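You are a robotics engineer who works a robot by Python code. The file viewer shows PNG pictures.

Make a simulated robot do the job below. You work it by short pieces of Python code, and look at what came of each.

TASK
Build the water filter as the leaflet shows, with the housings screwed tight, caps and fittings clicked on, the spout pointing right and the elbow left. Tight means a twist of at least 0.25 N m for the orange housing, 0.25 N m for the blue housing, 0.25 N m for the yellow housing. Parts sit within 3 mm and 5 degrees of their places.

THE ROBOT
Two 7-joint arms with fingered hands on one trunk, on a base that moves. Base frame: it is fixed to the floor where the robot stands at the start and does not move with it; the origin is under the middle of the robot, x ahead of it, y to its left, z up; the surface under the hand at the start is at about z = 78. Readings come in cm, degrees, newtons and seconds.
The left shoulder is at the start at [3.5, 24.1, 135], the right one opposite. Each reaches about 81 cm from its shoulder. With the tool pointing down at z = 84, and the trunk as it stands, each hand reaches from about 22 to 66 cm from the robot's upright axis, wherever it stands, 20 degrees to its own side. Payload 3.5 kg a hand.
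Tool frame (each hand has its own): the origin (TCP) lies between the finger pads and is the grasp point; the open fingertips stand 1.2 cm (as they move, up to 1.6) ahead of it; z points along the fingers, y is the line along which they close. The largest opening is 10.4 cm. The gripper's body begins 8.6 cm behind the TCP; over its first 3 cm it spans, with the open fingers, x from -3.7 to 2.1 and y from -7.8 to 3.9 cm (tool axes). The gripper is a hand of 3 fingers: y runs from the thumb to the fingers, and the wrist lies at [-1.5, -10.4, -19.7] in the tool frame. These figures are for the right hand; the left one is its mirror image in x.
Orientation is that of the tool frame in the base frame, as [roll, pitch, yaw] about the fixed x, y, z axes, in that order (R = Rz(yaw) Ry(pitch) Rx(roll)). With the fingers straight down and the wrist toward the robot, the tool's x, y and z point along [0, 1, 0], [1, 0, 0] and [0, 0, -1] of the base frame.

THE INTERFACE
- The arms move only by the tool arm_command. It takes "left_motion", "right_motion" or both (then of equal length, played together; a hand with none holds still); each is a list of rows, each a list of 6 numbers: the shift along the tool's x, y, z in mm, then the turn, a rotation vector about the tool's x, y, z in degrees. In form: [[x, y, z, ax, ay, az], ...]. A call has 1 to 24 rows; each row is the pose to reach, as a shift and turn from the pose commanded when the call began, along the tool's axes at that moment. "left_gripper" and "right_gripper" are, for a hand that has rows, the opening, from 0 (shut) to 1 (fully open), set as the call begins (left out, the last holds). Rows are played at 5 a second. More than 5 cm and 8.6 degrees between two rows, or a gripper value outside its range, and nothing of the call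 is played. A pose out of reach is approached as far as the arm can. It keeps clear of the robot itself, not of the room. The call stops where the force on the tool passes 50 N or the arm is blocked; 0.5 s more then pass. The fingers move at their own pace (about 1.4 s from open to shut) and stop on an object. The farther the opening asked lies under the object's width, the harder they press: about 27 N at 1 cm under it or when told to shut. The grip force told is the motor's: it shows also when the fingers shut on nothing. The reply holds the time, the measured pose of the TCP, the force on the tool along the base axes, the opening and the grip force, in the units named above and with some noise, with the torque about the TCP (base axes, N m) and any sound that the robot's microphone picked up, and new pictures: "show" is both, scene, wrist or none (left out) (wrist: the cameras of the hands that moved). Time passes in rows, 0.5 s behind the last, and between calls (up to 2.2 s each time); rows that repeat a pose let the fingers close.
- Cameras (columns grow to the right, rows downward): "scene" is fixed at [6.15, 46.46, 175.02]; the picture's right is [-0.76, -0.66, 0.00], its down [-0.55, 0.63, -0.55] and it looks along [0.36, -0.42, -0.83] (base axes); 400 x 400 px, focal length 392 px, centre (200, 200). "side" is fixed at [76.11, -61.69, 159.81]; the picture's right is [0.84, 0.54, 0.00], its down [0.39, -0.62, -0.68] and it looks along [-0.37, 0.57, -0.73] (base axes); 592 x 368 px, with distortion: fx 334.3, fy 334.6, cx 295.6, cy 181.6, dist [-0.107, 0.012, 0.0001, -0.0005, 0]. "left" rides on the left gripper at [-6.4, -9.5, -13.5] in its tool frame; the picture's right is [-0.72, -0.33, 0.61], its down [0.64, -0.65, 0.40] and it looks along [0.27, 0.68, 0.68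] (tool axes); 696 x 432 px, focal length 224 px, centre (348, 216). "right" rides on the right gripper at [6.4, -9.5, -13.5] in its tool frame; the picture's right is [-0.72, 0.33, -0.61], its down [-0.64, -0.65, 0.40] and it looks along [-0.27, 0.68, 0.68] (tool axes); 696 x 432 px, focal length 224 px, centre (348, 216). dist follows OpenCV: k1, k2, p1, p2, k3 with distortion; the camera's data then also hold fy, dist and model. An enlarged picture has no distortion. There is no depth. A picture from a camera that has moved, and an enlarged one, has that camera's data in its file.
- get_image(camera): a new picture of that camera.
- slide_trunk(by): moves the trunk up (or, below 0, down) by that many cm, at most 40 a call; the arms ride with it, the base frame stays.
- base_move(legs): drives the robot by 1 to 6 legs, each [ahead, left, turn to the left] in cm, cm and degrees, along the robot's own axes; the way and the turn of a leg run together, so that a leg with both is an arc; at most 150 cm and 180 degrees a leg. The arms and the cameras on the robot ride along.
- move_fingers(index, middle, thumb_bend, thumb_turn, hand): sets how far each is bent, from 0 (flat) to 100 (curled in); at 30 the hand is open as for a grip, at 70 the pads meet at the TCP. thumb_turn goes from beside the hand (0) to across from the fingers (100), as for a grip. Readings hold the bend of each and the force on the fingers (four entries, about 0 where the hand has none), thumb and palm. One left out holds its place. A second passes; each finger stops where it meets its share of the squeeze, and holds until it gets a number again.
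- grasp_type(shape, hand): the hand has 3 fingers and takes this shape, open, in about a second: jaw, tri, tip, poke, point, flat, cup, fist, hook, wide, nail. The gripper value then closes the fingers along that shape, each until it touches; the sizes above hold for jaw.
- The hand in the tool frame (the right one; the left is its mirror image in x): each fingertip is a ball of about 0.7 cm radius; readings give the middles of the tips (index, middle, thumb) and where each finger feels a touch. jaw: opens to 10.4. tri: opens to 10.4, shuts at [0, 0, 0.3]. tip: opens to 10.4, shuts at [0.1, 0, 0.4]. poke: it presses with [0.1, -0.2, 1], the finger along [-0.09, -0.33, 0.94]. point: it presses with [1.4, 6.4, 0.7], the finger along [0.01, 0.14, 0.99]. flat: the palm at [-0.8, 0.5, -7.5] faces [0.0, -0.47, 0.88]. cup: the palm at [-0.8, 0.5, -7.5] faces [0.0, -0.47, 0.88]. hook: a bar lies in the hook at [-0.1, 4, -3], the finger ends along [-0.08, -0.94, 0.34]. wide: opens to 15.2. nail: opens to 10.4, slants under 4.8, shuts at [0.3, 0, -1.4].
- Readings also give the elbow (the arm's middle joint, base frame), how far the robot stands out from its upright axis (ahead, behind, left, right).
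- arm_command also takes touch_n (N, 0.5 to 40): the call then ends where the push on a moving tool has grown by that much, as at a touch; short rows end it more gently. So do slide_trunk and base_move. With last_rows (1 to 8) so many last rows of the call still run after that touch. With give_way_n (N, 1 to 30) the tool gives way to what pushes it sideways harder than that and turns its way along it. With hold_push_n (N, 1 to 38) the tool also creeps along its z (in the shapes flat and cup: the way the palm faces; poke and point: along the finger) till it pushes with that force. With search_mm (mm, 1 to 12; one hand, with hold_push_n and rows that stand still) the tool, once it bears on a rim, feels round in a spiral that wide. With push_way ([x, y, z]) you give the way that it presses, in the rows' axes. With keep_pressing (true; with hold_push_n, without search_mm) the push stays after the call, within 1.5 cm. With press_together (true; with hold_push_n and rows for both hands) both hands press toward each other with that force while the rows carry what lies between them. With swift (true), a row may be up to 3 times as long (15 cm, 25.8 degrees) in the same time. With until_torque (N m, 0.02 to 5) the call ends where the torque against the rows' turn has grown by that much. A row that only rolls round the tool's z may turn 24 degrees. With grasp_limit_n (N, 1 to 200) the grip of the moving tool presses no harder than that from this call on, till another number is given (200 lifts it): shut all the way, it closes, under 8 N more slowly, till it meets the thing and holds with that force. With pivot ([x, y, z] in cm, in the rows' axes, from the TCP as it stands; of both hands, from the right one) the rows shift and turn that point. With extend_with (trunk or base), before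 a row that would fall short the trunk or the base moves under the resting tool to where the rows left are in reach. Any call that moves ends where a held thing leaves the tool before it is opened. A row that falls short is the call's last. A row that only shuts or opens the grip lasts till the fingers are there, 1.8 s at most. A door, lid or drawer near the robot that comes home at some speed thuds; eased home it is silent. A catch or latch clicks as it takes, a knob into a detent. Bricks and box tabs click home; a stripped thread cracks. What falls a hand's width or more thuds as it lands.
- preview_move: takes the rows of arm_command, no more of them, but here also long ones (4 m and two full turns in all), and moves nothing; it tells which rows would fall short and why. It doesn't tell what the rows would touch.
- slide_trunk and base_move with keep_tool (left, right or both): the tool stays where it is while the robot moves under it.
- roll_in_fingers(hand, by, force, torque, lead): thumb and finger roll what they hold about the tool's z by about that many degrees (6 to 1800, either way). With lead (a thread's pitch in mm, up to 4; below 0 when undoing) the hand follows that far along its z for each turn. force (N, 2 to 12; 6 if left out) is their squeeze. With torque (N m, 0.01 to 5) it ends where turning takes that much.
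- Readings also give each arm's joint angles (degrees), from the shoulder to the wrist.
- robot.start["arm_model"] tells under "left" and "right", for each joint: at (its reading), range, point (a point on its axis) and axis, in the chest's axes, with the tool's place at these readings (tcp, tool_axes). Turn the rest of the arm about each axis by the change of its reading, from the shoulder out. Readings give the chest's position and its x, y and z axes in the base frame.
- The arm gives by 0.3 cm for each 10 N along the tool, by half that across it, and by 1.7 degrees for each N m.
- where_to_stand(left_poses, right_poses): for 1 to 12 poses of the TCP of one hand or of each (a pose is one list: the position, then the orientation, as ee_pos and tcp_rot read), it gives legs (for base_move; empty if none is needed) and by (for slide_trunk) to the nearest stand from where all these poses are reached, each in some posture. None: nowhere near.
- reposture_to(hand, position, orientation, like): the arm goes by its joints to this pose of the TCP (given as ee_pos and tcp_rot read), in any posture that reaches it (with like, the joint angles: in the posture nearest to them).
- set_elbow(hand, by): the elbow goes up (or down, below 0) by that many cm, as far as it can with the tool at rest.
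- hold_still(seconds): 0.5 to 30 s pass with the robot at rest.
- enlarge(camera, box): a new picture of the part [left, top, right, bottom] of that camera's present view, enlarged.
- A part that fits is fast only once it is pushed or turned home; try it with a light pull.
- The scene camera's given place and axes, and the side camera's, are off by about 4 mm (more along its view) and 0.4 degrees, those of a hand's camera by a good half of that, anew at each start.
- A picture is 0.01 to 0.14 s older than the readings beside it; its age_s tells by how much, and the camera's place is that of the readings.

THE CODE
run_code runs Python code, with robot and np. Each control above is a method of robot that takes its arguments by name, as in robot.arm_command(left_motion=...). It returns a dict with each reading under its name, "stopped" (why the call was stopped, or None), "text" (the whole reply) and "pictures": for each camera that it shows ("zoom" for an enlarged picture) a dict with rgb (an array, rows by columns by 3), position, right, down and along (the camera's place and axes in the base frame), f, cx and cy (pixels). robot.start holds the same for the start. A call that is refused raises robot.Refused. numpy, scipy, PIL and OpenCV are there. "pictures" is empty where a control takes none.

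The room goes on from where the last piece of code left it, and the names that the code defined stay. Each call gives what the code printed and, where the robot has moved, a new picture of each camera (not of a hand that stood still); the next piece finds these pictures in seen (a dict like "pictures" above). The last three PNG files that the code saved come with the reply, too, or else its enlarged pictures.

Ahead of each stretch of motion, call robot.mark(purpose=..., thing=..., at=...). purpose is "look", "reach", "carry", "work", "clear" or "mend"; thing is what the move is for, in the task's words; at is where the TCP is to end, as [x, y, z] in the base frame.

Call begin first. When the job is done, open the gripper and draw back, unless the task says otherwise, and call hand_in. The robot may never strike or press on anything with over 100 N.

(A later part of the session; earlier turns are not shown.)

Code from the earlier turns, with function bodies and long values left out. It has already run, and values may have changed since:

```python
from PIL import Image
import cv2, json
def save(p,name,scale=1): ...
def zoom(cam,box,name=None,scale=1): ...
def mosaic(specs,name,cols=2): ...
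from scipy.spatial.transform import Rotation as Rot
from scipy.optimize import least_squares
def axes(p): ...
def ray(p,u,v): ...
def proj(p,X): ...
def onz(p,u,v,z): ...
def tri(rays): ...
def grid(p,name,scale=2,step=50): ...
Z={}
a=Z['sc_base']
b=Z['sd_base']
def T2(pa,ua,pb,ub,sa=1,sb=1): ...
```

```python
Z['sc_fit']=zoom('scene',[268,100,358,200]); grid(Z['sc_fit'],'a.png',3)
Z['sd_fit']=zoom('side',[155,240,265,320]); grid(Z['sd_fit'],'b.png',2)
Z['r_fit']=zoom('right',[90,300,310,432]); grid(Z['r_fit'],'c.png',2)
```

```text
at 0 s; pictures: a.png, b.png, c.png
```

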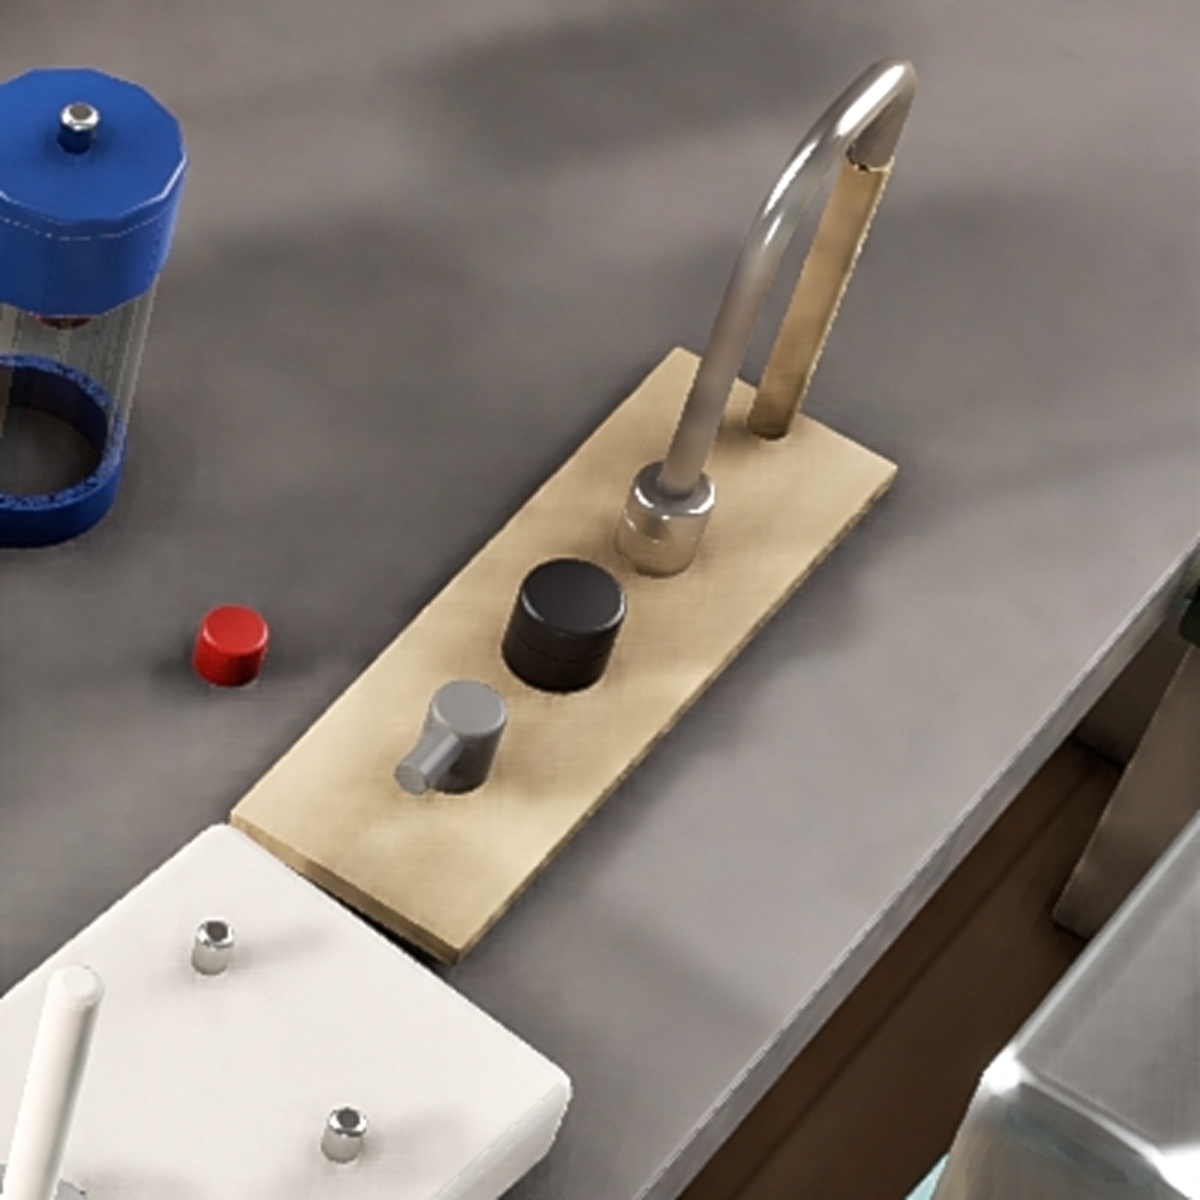

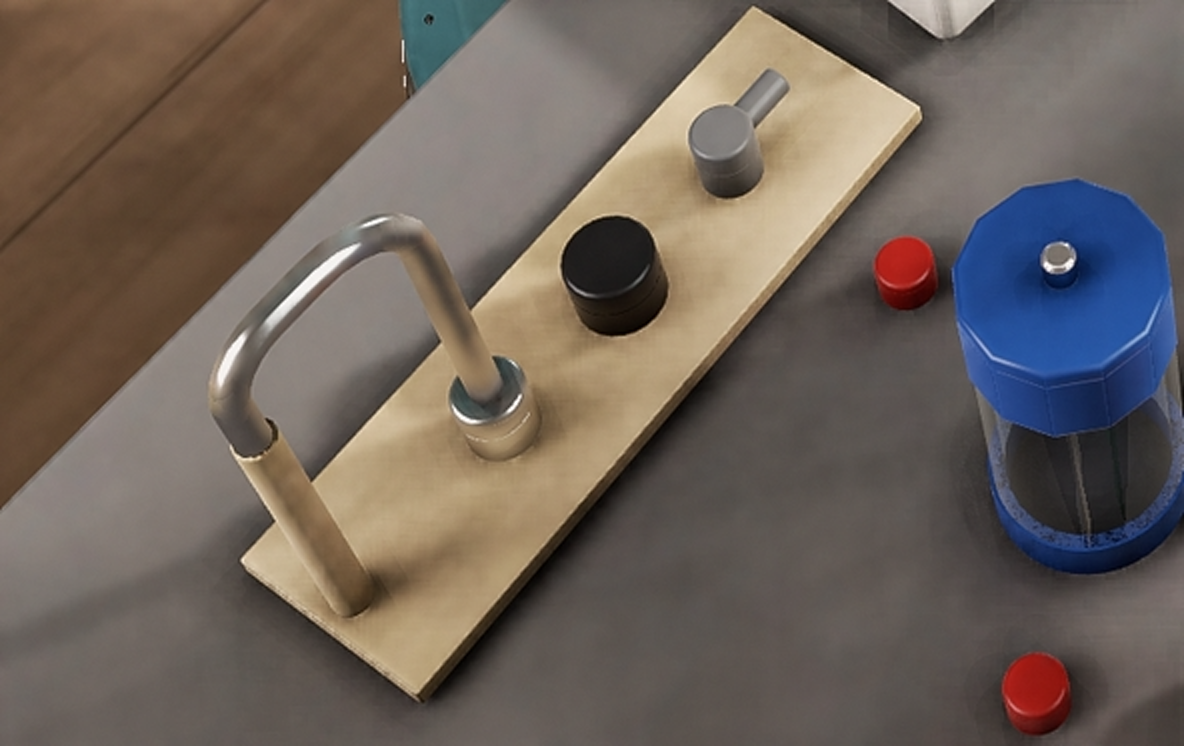

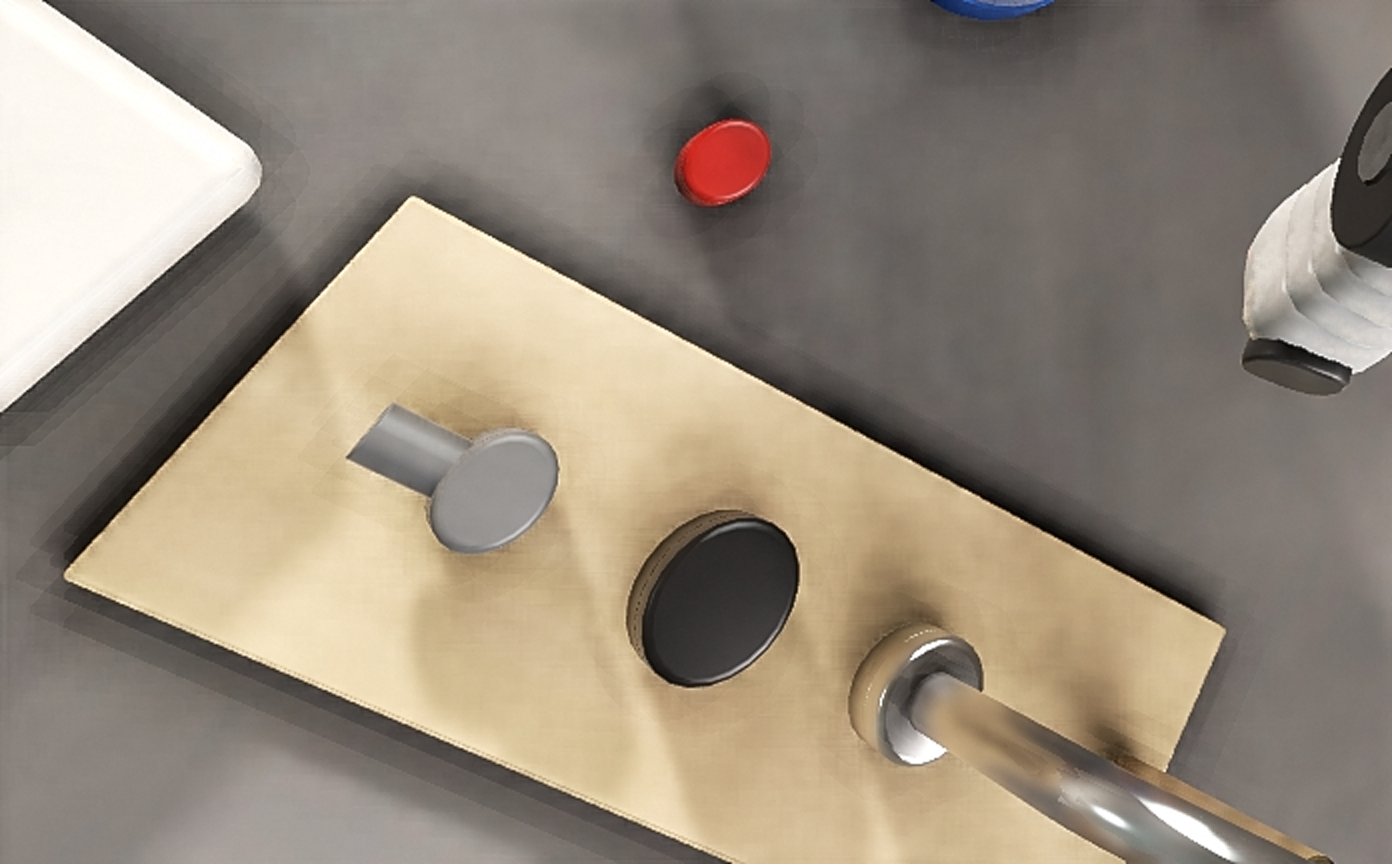

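```python
OBS=[]
def meta(p): return {k:v for k,v in p.items() if k!='rgb'}
def add(cam,p,s,pts,w=1.0):
    m=meta(p)
    for n,(u,v) in pts.items(): OBS.append((cam,m,n,u/s,v/s,w))
add('scene',Z['sc_base'],3,dict(post1=(368,564),post2=(610,361),post3=(835,177),nipL=(204,854),black=(130,188),nipS=(927,143),nipK=(1015,267)))
add('side',Z['sd_base'],2,dict(post1=(803,37),post2=(673,144),post3=(526,264),nipL=(872,119),black=(1027,364),green=(1114,600),white=(730,679)))
add('scene',Z['sc_parts'],3,dict(green=(150,607),black=(150,955),white=(675,569),yel=(439,298),ora=(780,106),blu=(966,273),capA=(765,639),capB=(1084,668),nipS=(1070,903),nipK=(1171,1046)))
add('side',Z['sd_parts'],2,dict(white=(775,136),green=(1113,67),yel=(977,222),ora=(734,466),blu=(577,295),capA=(708,296),capB=(482,299),capC=(563,560),elb=(368,218),knob=(299,295),fb1=(389,142),fb2=(493,207),fb3=(183,567),fb4=(73,485)))
add('right',Z['r_parts'],2,dict(green=(462,58),white=(491,298),yel=(651,176),ora=(804,347),blu=(700,436),capA=(540,404),capB=(517,583),capC=(718,496),nipS=(178,588),elb=(424,715),knob=(515,759),fb2=(393,598),fb1=(254,748),fb3=(716,771)))
add('scene',Z['sc_tray'],3,dict(d1=(688,229),d2=(568,447),d3=(269,630),t1=(694,74),t2=(1134,453),t3=(516,1110),t4=(75,657)))
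add('side',Z['sd_tray'],2,dict(d1=(641,537),d2=(667,398),d3=(841,275),t1=(704,700),t2=(190,490),t4=(995,296),nipL=(126,511)))
add('left',Z['l_tray'],2,dict(d1=(764,184),d2=(643,343),d3=(386,439),t1=(755,71),t3=(594,848),t4=(252,428)))
add('scene',Z['sc_fit'],3,dict(blu=(79,116),capB=(233,629),elb=(470,707),knob=(573,595),fb2=(231,816),fb1=(458,950),fb4=(897,465),fb3=(679,347),nipS=(214,932),nipK=(347,1119)))
add('side',Z['sd_fit'],2,dict(blu=(1059,257),capB=(904,261),capC=(1036,683),elb=(721,132),knob=(609,255),fb1=(753,7),fb2=(921,109),fb3=(421,696),fb4=(241,561)))
add('right',Z['r_fit'],2,dict(capB=(725,161),elb=(494,491),knob=(722,601),fb2=(413,197),fb1=(65,576),fb3=(1225,630)))
CAMS=['scene','side','left','right']
CORR={c:np.zeros(6) for c in CAMS}
def corr(cam,p,c=None):
    c=CORR[cam] if c is None else c
    A=axes(p); q=dict(p)
    q['position']=np.array(p['position'])+A.T@c[:3]
    B=Rot.from_rotvec(np.radians(c[3:])).as_matrix().T@A
    q['right'],q['down'],q['along']=B
    return q
PTS={}
SAMEZ=[['post1','post2','post3'],['nipL','nipS','nipK'],['black','green','white'],['yel','ora','blu'],['capA','capB','capC'],['fb1','fb2','fb3','fb4','t1','t2','t3','t4'],['d1','d3']]
KNOWN={}  # name -> (xyz, sigma)
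def BA(verbose=True):
    names=sorted({o[2] for o in OBS})
    names=[n for n in names if len({(o[0],tuple(np.round(o[1]['position'],0))) for o in OBS if o[2]==n})>1 or n in KNOWN]
    obs=[o for o in OBS if o[2] in names]
    X0=[]
    for n in names:
        if n in PTS: X0.append(PTS[n])
        elif n in KNOWN: X0.append(np.nan_to_num(KNOWN[n][0],nan=80))
        else: X0.append(tri([ray(corr(o[0],o[1]),o[3],o[4]) for o in obs if o[2]==n])[0])
    idx={n:i for i,n in enumerate(names)}
    As=[axes(o[1]) for o in obs]
    Aa=np.array(As); Pp=np.array([o[1]['position'] for o in obs],float)
    ci=np.array([CAMS.index(o[0]) for o in obs]); pi=np.array([idx[o[2]] for o in obs])
    uv=np.array([[(o[3]-o[1]['cx'])/o[1]['f'],(o[4]-o[1]['cy'])/o[1]['f']] for o in obs]); W=np.array([o[5] for o in obs])
    sig={'scene':[.3,.3,.6,.3,.3,.3],'side':[.3,.3,.6,.3,.3,.3],'left':[.18,.18,.3,.18,.18,.18],'right':[.18,.18,.3,.18,.18,.18]}
    def rep(x):
        C=x[:24].reshape(4,6);X=x[24:].reshape(-1,3)
        Rs=Rot.from_rotvec(np.radians(C[:,3:])).as_matrix()
        c=np.einsum('nij,nj->ni',Aa,X[pi]-Pp)-C[ci,:3]
        c=np.einsum('nji,nj->ni',Rs[ci],c)
        return (c[:,:2]/c[:,2:]-uv)*c[:,2:]*(c[:,2:]/np.linalg.norm(c,axis=1)[:,None])
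    def f(x):
        C=x[:24].reshape(4,6);X=x[24:].reshape(-1,3)
        r=[(rep(x)*W[:,None]/0.03).ravel()]
        r+= [C[i]/np.array(sig[c]) for i,c in enumerate(CAMS)]
        for g in SAMEZ:
            z=np.array([X[idx[n],2] for n in g if n in idx]); r.append((z-z.mean())/0.02)
        for n,(k,s) in KNOWN.items():
            if n in idx: r.append(np.nan_to_num((X[idx[n]]-k)/s))
        return np.concatenate(r)
    x0=np.concatenate([np.concatenate([CORR[c] for c in CAMS]),np.ravel(X0)])
    s=least_squares(f,x0,loss='soft_l1',f_scale=2.0)
    for i,c in enumerate(CAMS): CORR[c]=s.x[i*6:i*6+6]
    for n in names: PTS[n]=s.x[24+3*idx[n]:27+3*idx[n]]
    e=np.linalg.norm(rep(s.x),axis=1)
    cov=np.linalg.inv(s.jac.T@s.jac); sd=np.sqrt(np.diag(cov))
    if verbose:
        for c in CAMS: print(c,CORR[c])
        for n in names: print(n,PTS[n],'sd',np.round(sd[24+3*idx[n]:27+3*idx[n]],2),'e',np.round(e[pi==idx[n]].max(),2))
    print('rms',np.sqrt((e**2).mean()))
BA()
```

```text
scene [ 0.183 -0.202  0.521  0.313 -0.31   0.063]
side [ 0.026 -0.458 -0.109 -0.064 -0.231 -0.198]
left [-0.069  0.027  0.258  0.008 -0.033  0.001]
right [-0.006  0.093  0.133 -0.05   0.158  0.082]
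black [52.816  1.254 86.933] sd [0.18 0.14 0.22] e 0.01
blu [ 49.162 -34.673  91.023] sd [0.18 0.18 0.22] e 0.05
capA [ 49.948 -26.671  79.231] sd [0.19 0.17 0.25] e 0.03
capB [ 40.767 -32.787  79.246] sd [0.18 0.18 0.25] e 0.04
capC [ 51.75  -40.692  79.213] sd [0.19 0.2  0.25] e 0.09
d1 [47.521 26.496 80.185] sd [0.19 0.16 0.25] e 0.01
d2 [45.456 32.781 80.091] sd [0.19 0.17 0.25] e 0.01
d3 [47.549 41.084 80.186] sd [0.2  0.19 0.25] e 0.01
elb [ 34.056 -33.064  81.075] sd [0.17 0.18 0.24] e 0.03
fb1 [ 30.613 -28.145  78.616] sd [0.17 0.17 0.25] e 0.04
fb2 [ 37.558 -28.132  78.575] sd [0.17 0.17 0.25] e 0.11
fb3 [ 37.53  -50.015  78.596] sd [0.19 0.23 0.25] e 0.05
fb4 [ 30.61  -50.059  78.61 ] sd [0.19 0.23 0.25] e 0.04
green [62.212 -8.948 86.94 ] sd [0.2  0.15 0.22] e 0.03
knob [ 34.067 -38.032  81.103] sd [0.18 0.19 0.24] e 0.02
nipL [35.581 16.804 82.645] sd [0.17 0.14 0.24] e 0.02
nipS [ 34.364 -21.594  82.643] sd [0.17 0.16 0.24] e 0.04
ora [ 58.717 -37.199  91.016] sd [0.2  0.19 0.22] e 0.02
post1 [34.843  9.912 92.986] sd [0.16 0.14 0.21] e 0.01
post2 [33.8   -0.497 93.001] sd [0.16 0.14 0.21] e 0.01
post3 [ 32.662 -10.892  92.993] sd [0.16 0.14 0.21] e 0.0
t1 [51.5   22.822 78.609] sd [0.19 0.16 0.25] e 0.03
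t2 [34.59  22.81  78.594] sd [0.18 0.15 0.25] e 0.02
t3 [34.611 44.702 78.601] sd [0.19 0.2  0.25] e 0.01
t4 [51.509 44.756 78.601] sd [0.2  0.2  0.25] e 0.02
white [ 50.445 -21.303  86.936] sd [0.18 0.16 0.22] e 0.02
yel [ 61.542 -22.473  91.011] sd [0.2  0.16 0.22] e 0.02
rms 0.027772698456756072
at 0 s; pictures: none, as the robot has not moved
```

```python
from scipy.ndimage import map_coordinates, gaussian_filter
def circ(c,r,n=(0,0,1),N=72,a0=0,a1=360):
    n=np.array(n,float);n/=np.linalg.norm(n)
    e1=np.cross([0,1,0],n);e1/=np.linalg.norm(e1);e2=np.cross(n,e1)
    t=np.radians(np.linspace(a0,a1,N,endpoint=(a1-a0)!=360))
    return np.array(c)+r*(np.outer(np.cos(t),e1)+np.outer(np.sin(t),e2))
def overlay(cam,p,curves,s=2,pts=()):
    q=corr(cam,p)
    a=cv2.resize(np.asarray(p['rgb']),None,fx=s,fy=s,interpolation=cv2.INTER_CUBIC).copy()
    for C in curves:
        uv=proj(q,C)*s-0.5
        for u,v in uv:
            if abs(u)<1e4 and abs(v)<1e4: cv2.circle(a,(int(round(u*16)),int(round(v*16))),14,(255,0,255),-1,cv2.LINE_AA,4)
    for P in pts:
        u,v=proj(q,P)[0]*s-0.5
        if abs(u)<1e4 and abs(v)<1e4: cv2.drawMarker(a,(int(round(u)),int(round(v))),(0,255,0),cv2.MARKER_CROSS,12,1)
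    return a
def distort(p,uvn):
    return uvn
def zoomat(cam,X,half=4.0,base=None):
    b=base or robot.get_image(camera=cam)['pictures'][cam]
    q=corr(cam,b); c=axes(q)@(np.array(X)-q['position'])
    x,y=c[0]/c[2],c[1]/c[2]
    if 'dist' in b:
        k=b['dist'];r2=x*x+y*y;s=1+k[0]*r2+k[1]*r2*r2; x*=s;y*=s
    u,v=b['cx']+b['f']*x,b['cy']+b['f']*y
    H,W=b['rgb'].shape[:2]
    h=half*b['f']/c[2]*np.linalg.norm(c)/c[2]
    hh=max(h,H/12); hw=hh*W/H
    if hh>H/2: hh=H/2;hw=W/2
    u=np.clip(u,hw,W-hw);v=np.clip(v,hh,H-hh)
    return zoom(cam,[float(u-hw),float(v-hh),float(u+hw),float(v+hh)])
def tile(ims,name,cols=2):
    H=max(a.shape[0] for a in ims); W=max(a.shape[1] for a in ims)
    rows=(len(ims)+cols-1)//cols
    M=np.zeros((H*rows,W*cols,3),np.uint8)
    for i,a in enumerate(ims): M[(i//cols)*H:(i//cols)*H+a.shape[0],(i%cols)*W:(i%cols)*W+a.shape[1]]=a
    Image.fromarray(M).save(name)
def crop(cam,p,a,X,s,half):
    q=corr(cam,p);u,v=proj(q,X)[0]*s
    h=int(half); A=np.pad(a,((2000,2000),(2000,2000),(0,0))) if (u<h or v<h or u+h>a.shape[1] or v+h>a.shape[0]) else None
    if A is None: return a[int(v)-h:int(v)+h,int(u)-h:int(u)+h]
    return A[int(v)+2000-h:int(v)+2000+h,int(u)+2000-h:int(u)+2000+h]
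def P_(cam,key,u,v,s,z): return onz(corr(cam,Z[key]),u/s,v/s,z)
# ring sizes from the left camera
def edgepts(cam,p,C,win=4,sign=0):
    q=corr(cam,p); uv=proj(q,C); t=np.gradient(uv,axis=0); n=np.stack([t[:,1],-t[:,0]],1); n/=np.linalg.norm(n,axis=1)[:,None]
    if np.mean(np.sum(n*(uv-uv.mean(0)),1))<0: n=-n
    g=gaussian_filter(np.asarray(p['rgb']).astype(float),(0.7,0.7,0))
    ss=np.arange(-win,win+.01,.25); out=[];ok=[]
    for i in range(len(uv)):
        P=uv[i]+ss[:,None]*n[i]
        if P.min()<2 or P[:,0].max()>g.shape[1]-2 or P[:,1].max()>g.shape[0]-2: continue
        pr=np.stack([map_coordinates(g[:,:,k],[P[:,1]-.5,P[:,0]-.5],order=1) for k in range(3)],1)
        d=np.gradient(pr,axis=0)
        m=np.linalg.norm(d,axis=1) if sign==0 else sign*d.mean(1)*1.7
        j=np.argmax(m)
        if 1<j<len(ss)-2 and m[j]>1.0:
            w=np.clip(m[max(j-4,0):j+5]-m[j]*0.6,0,None); s_=(w*ss[max(j-4,0):j+5]).sum()/w.sum()
            out.append(uv[i]+s_*n[i]); ok.append(i)
    return np.array(out),np.array(ok)
def fitcirc(views,c,r,n=(0,0,1),free='xyr',win=4,it=3):
    # views: (cam,p,a0,a1,sign)
    c=np.array(c,float);n=np.array(n,float)
    for k in range(it):
        R=[]
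        for cam,p,a0,a1,sg in views:
            e,_=edgepts(cam,p,circ(c,r,n,90,a0,a1),win if k==0 else max(2,win/2),sg)
            q=corr(cam,p); R+=[ray(q,u,v) for u,v in e]
        O=np.array([x[0] for x in R]);D=np.array([x[1] for x in R])
        x0=np.array([*c,r,n[0]/n[2],n[1]/n[2]]);m=np.array([ch in free for ch in 'xyzrab'])
        def f(y):
            x=x0.copy();x[m]=y;nn=np.array([x[4],x[5],1])
            P=O+D*(((x[:3]-O)@nn)/(D@nn))[:,None]
            return np.linalg.norm(P-x[:3],axis=1)-x[3]
        s=least_squares(f,x0[m],loss='cauchy',f_scale=0.015);x=x0.copy();x[m]=s.x
        c=x[:3];r=x[3];n=np.array([x[4],x[5],1]);n/=np.linalg.norm(n)
    return c,r,n,np.median(np.abs(s.fun)),len(O)
for uv in [(1085,385),(825,535),(610,683)]: print(P_('left','l_tray',*uv,2,79.8))
for uv in [(927,445),(726,652),(524,893)]: print(P_('scene','sc_tray',*uv,3,79.8))
for uv in [(367,438),(476,311),(563,183)]: print(P_('side','sd_tray',*uv,2,79.8))
for d in ['d1','d2','d3']:
    n=(0,0,1) if d!='d2' else (-.27,0,1)
    print(d,fitcirc([('left',Z['l_tray'],-70,70,0),('scene',Z['sc_tray'],-120,40,0),('side',Z['sd_tray'],60,200,0),('left',Z['l_tray'],0,360,0)],PTS[d],2.0,n,'xyzrab',5))
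    print(d,fitcirc([('left',Z['l_tray'],0,360,1),('scene',Z['sc_tray'],0,360,1),('side',Z['sd_tray'],0,360,1)],PTS[d],.55,n,'xyzr',3))
```

```text
[38.399 26.352 79.8  ]
[38.382 33.694 79.8  ]
[37.837 41.068 79.8  ]
[38.481 26.514 79.8  ]
[38.486 33.789 79.8  ]
[37.897 41.199 79.8  ]
[38.538 26.512 79.8  ]
[38.565 33.738 79.8  ]
[37.974 41.128 79.8  ]
d1 (array([47.53 , 26.486, 80.155]), np.float64(2.2430385523976084), array([-0.005, -0.009,  1.   ]), np.float64(0.010736555289392324), 353)
d1 (array([47.537, 26.496, 80.175]), np.float64(0.6510253162505875), array([0., 0., 1.]), np.float64(0.010755022983962526), 270)
d2 (array([45.469, 32.784, 80.024]), np.float64(2.249484006398875), array([-0.275, -0.008,  0.961]), np.float64(0.009216122339225086), 354)
d2 (array([45.463, 32.787, 80.056]), np.float64(0.653140446578917), array([-0.261,  0.   ,  0.965]), np.float64(0.008228202294154552), 265)
d3 (array([47.557, 41.076, 80.134]), np.float64(2.2436967531829963), array([ 0.004, -0.005,  1.   ]), np.float64(0.007276697699197587), 357)
d3 (array([47.556, 41.083, 80.155]), np.float64(0.6503194341293468), array([0., 0., 1.]), np.float64(0.0077827880457432275), 270)
at 0 s; pictures: none, as the robot has not moved
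```

```python
RING={}
for k,c in [('r1',[38.48,26.5,79.8]),('r2',[38.48,33.75,79.8]),('r3',[37.9,41.15,79.8])]:
    o=fitcirc([('left',Z['l_tray'],-110,-10,1),('left',Z['l_tray'],0,360,1),('scene',Z['sc_tray'],-110,30,1),('side',Z['sd_tray'],60,170,1)],c,2.9,free='xyzr',win=5)
    i=fitcirc([('left',Z['l_tray'],60,220,-1),('scene',Z['sc_tray'],80,230,-1),('side',Z['sd_tray'],-130,-10,-1)],o[0],2.35,free='xyzr',win=4)
    print(k,o,i); RING[k]=o[0]
cur=[]
for k in RING: cur+=[circ(RING[k],2.9),circ(RING[k],2.35),circ(RING[k]-[0,0,.5],2.9)]
for d in ['d1','d3']: cur+=[circ(PTS[d],2.25),circ(PTS[d]-[0,0,.8],2.25)]
cur.append(np.array([[47.5+dx,y,79.3] for dx in(-1.1,1.1) for y in np.arange(23,45,.5)]))
cur.append(np.array([[38.3+dx,y,79.3] for dx in(-1.1,1.1) for y in np.arange(23,45,.5)]))
Image.fromarray(overlay('side',Z['sd_tray'],cur,3)).save('a.png')
Image.fromarray(overlay('left',Z['l_tray'],cur,2)).save('b.png')
```

```text
r1 (array([38.538, 26.489, 79.854]), np.float64(2.986636190276989), array([0., 0., 1.]), np.float64(0.008561914250932112), 338) (array([38.55 , 26.496, 79.871]), np.float64(2.4316669326748115), array([0., 0., 1.]), np.float64(0.00875595181601252), 209)
r2 (array([38.547, 33.794, 79.823]), np.float64(2.995416483815195), array([0., 0., 1.]), np.float64(0.008231396937727009), 346) (array([38.555, 33.794, 79.844]), np.float64(2.427140459878132), array([0., 0., 1.]), np.float64(0.009233048824792922), 218)
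r3 (array([37.95 , 41.218, 79.809]), np.float64(2.99075079532404), array([0., 0., 1.]), np.float64(0.007001165817858812), 341) (array([37.944, 41.212, 79.829]), np.float64(2.423080676973267), array([0., 0., 1.]), np.float64(0.007872409310476725), 256)
at 0 s; pictures: a.png, b.png
```

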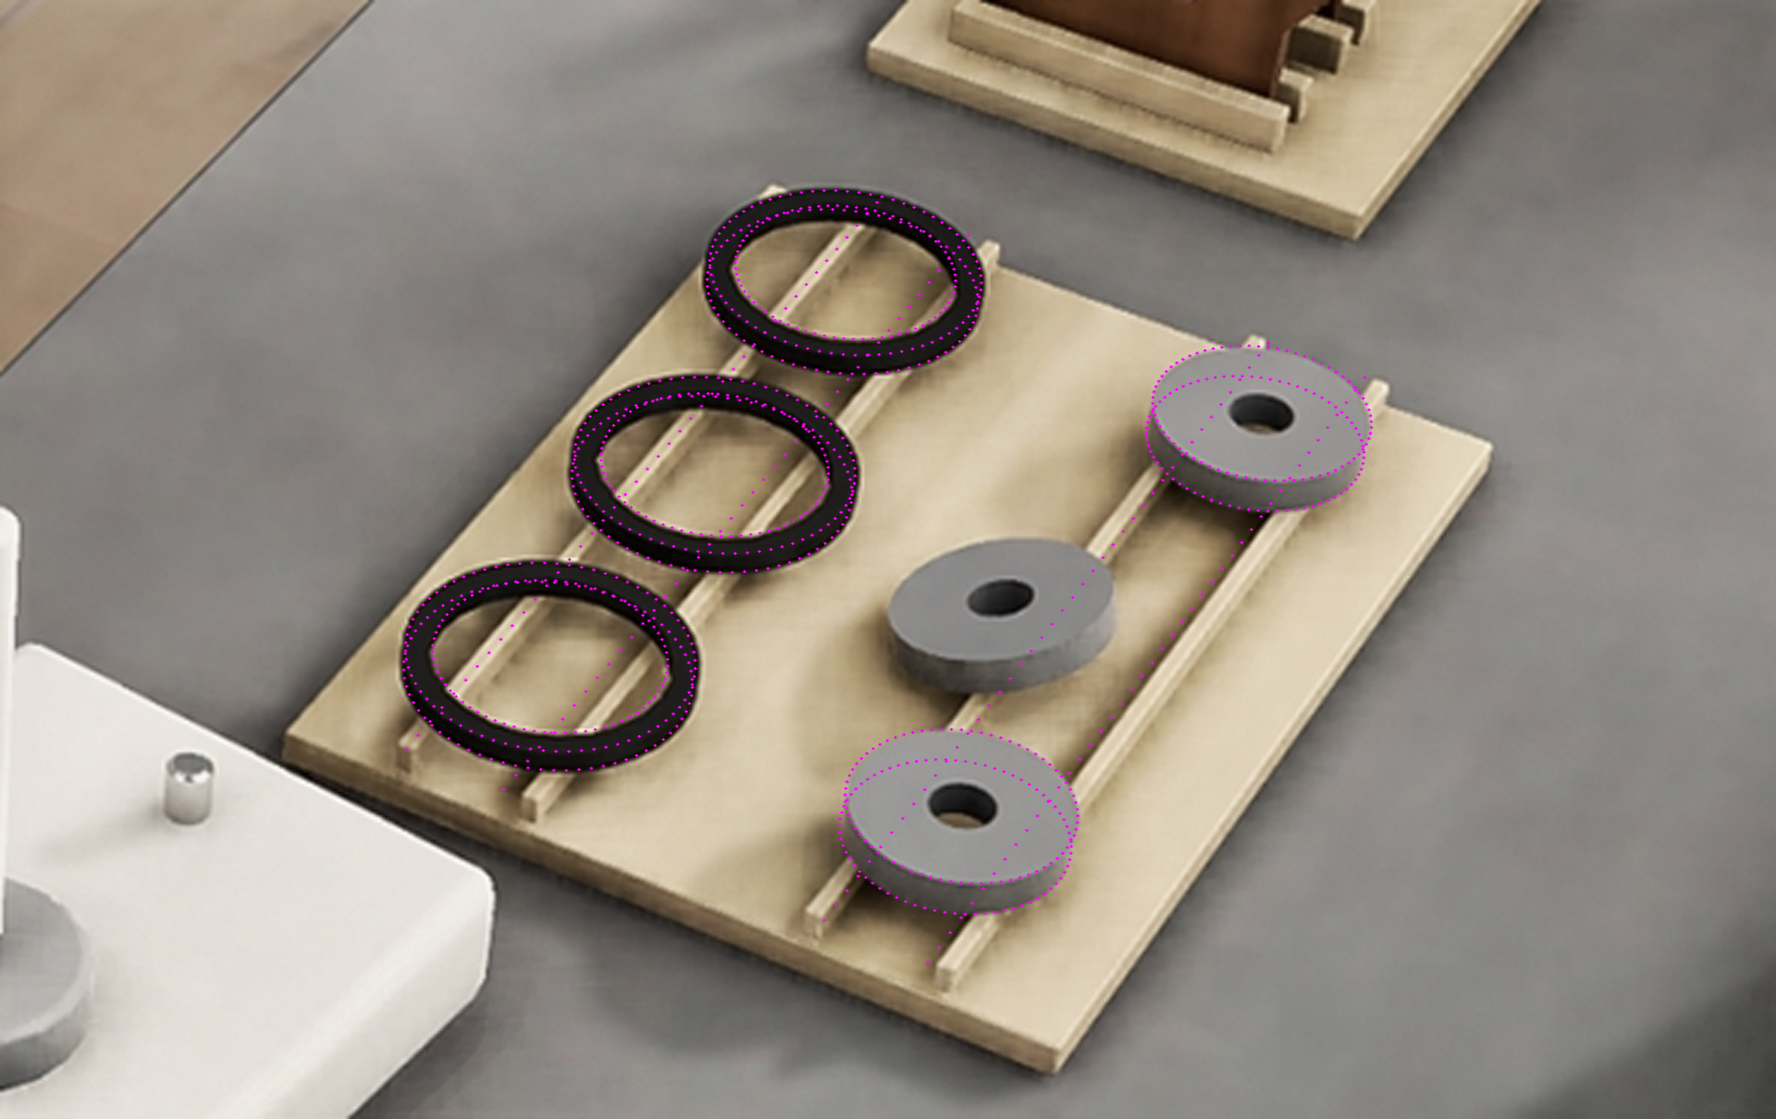

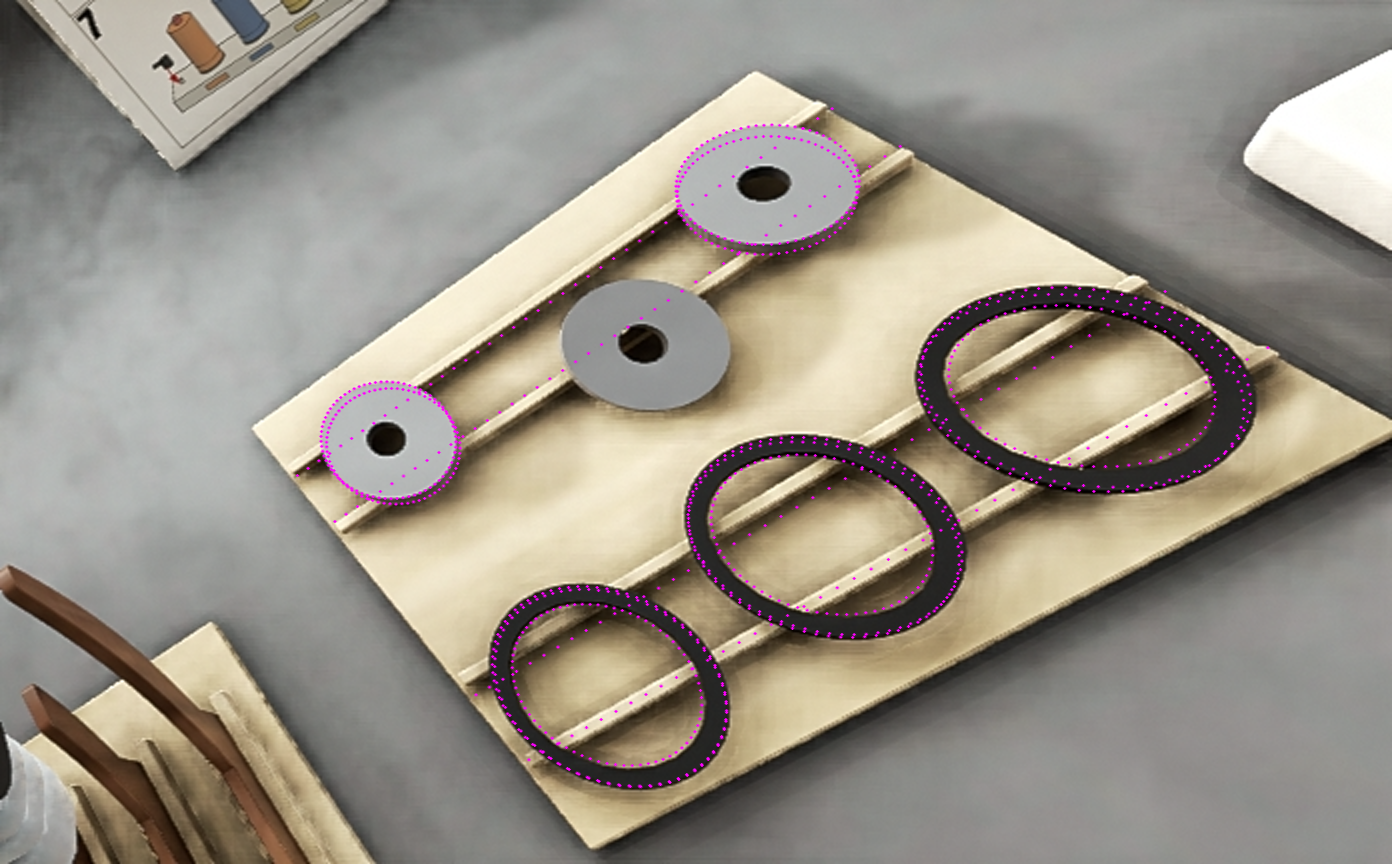

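```python
for k in ['black','green','white']:
    print(k,fitcirc([('scene',Z['sc_parts'],-120,60,0),('side',Z['sd_parts'] if k!='black' else Z['sd_base'],40,200,0)],PTS[k],1.8,free='xyzr',win=3))
    print(k,fitcirc([('scene',Z['sc_parts'],0,360,1),('side',Z['sd_parts'] if k!='black' else Z['sd_base'],0,360,1)],PTS[k],.65,free='xyzr',win=2))
for k in ['post1','post2','post3']:
    print(k,fitcirc([('scene',Z['sc_base'],-140,50,1),('side',Z['sd_base'],30,210,1)],[*PTS[k][:2],82.9],2.25,free='xyzr',win=4))
    print(k,fitcirc([('scene',Z['sc_base'],70,200,1),('side',Z['sd_base'],-120,10,1)],[*PTS[k][:2],81.7],2.25,free='xyzr',win=4))
ims=[]
for cam in ['scene','side']:
    p=zoomat(cam,[*PTS['post1'][:2],86],7.5)
    X=PTS['post1'][:2]
    cur=[circ([*X,93],.5,N=24),circ([*X,82.8],.5,N=24),circ([*X,82.8],2.25),circ([*X,81.6],2.25),circ(PTS['nipL'],.45,N=16),circ(PTS['nipL']-[0,0,1],.45,N=16)]
    ims.append(overlay(cam,p,cur,2))
tile(ims,'a.png')
ims=[]
for cam in ['scene','side','right']:
    p=zoomat(cam,[*PTS['yel'][:2],84],7.5)
    X=PTS['yel'][:2]
    cur=[circ([*X,91],.45,N=16),circ([*X,90],.45,N=16),circ([*X,90],2.9),circ([*X,86.5],2.9),circ([*X,78],2.9),circ([*X,79.5],2.9),circ([*X,79.5],2.4)]
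    ims.append(overlay(cam,p,cur,2))
tile(ims[:2],'b.png'); tile(ims[2:],'c.png',1)
```

```text
black (array([52.825,  1.27 , 86.935]), np.float64(1.9475627767537886), array([0., 0., 1.]), np.float64(0.012919378227271627), 180)
black (array([52.814,  1.271, 86.928]), np.float64(0.6264873576114971), array([0., 0., 1.]), np.float64(0.010396949442892045), 180)
green (array([62.216, -8.939, 86.906]), np.float64(1.9364415946066398), array([0., 0., 1.]), np.float64(0.015106648229826547), 180)
green (array([62.23 , -8.927, 86.902]), np.float64(0.6470431412017833), array([0., 0., 1.]), np.float64(0.01583687300847547), 180)
white (array([ 50.446, -21.303,  86.903]), np.float64(1.9506796681322944), array([0., 0., 1.]), np.float64(0.00919602505038819), 180)
white (array([ 50.444, -21.309,  86.908]), np.float64(0.6469610367829329), array([0., 0., 1.]), np.float64(0.012957980181163231), 180)
post1 (array([34.814,  9.895, 82.801]), np.float64(2.2551166878692794), array([0., 0., 1.]), np.float64(0.022960332677012474), 148)
post1 (array([34.832,  9.922, 81.543]), np.float64(2.332875180119455), array([0., 0., 1.]), np.float64(0.010352736287166042), 179)
post2 (array([33.731, -0.541, 82.876]), np.float64(2.218292552222008), array([0., 0., 1.]), np.float64(0.028066667513403143), 164)
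post2 (array([33.742, -0.486, 81.569]), np.float64(2.3394496246735765), array([0., 0., 1.]), np.float64(0.012260285986173569), 178)
post3 (array([ 32.606, -10.934,  82.963]), np.float64(2.164179264219082), array([0., 0., 1.]), np.float64(0.02319159071381538), 154)
post3 (array([ 32.648, -10.898,  81.57 ]), np.float64(2.3351172815292345), array([0., 0., 1.]), np.float64(0.011804329577180805), 175)
at 0 s; pictures: c.png
```

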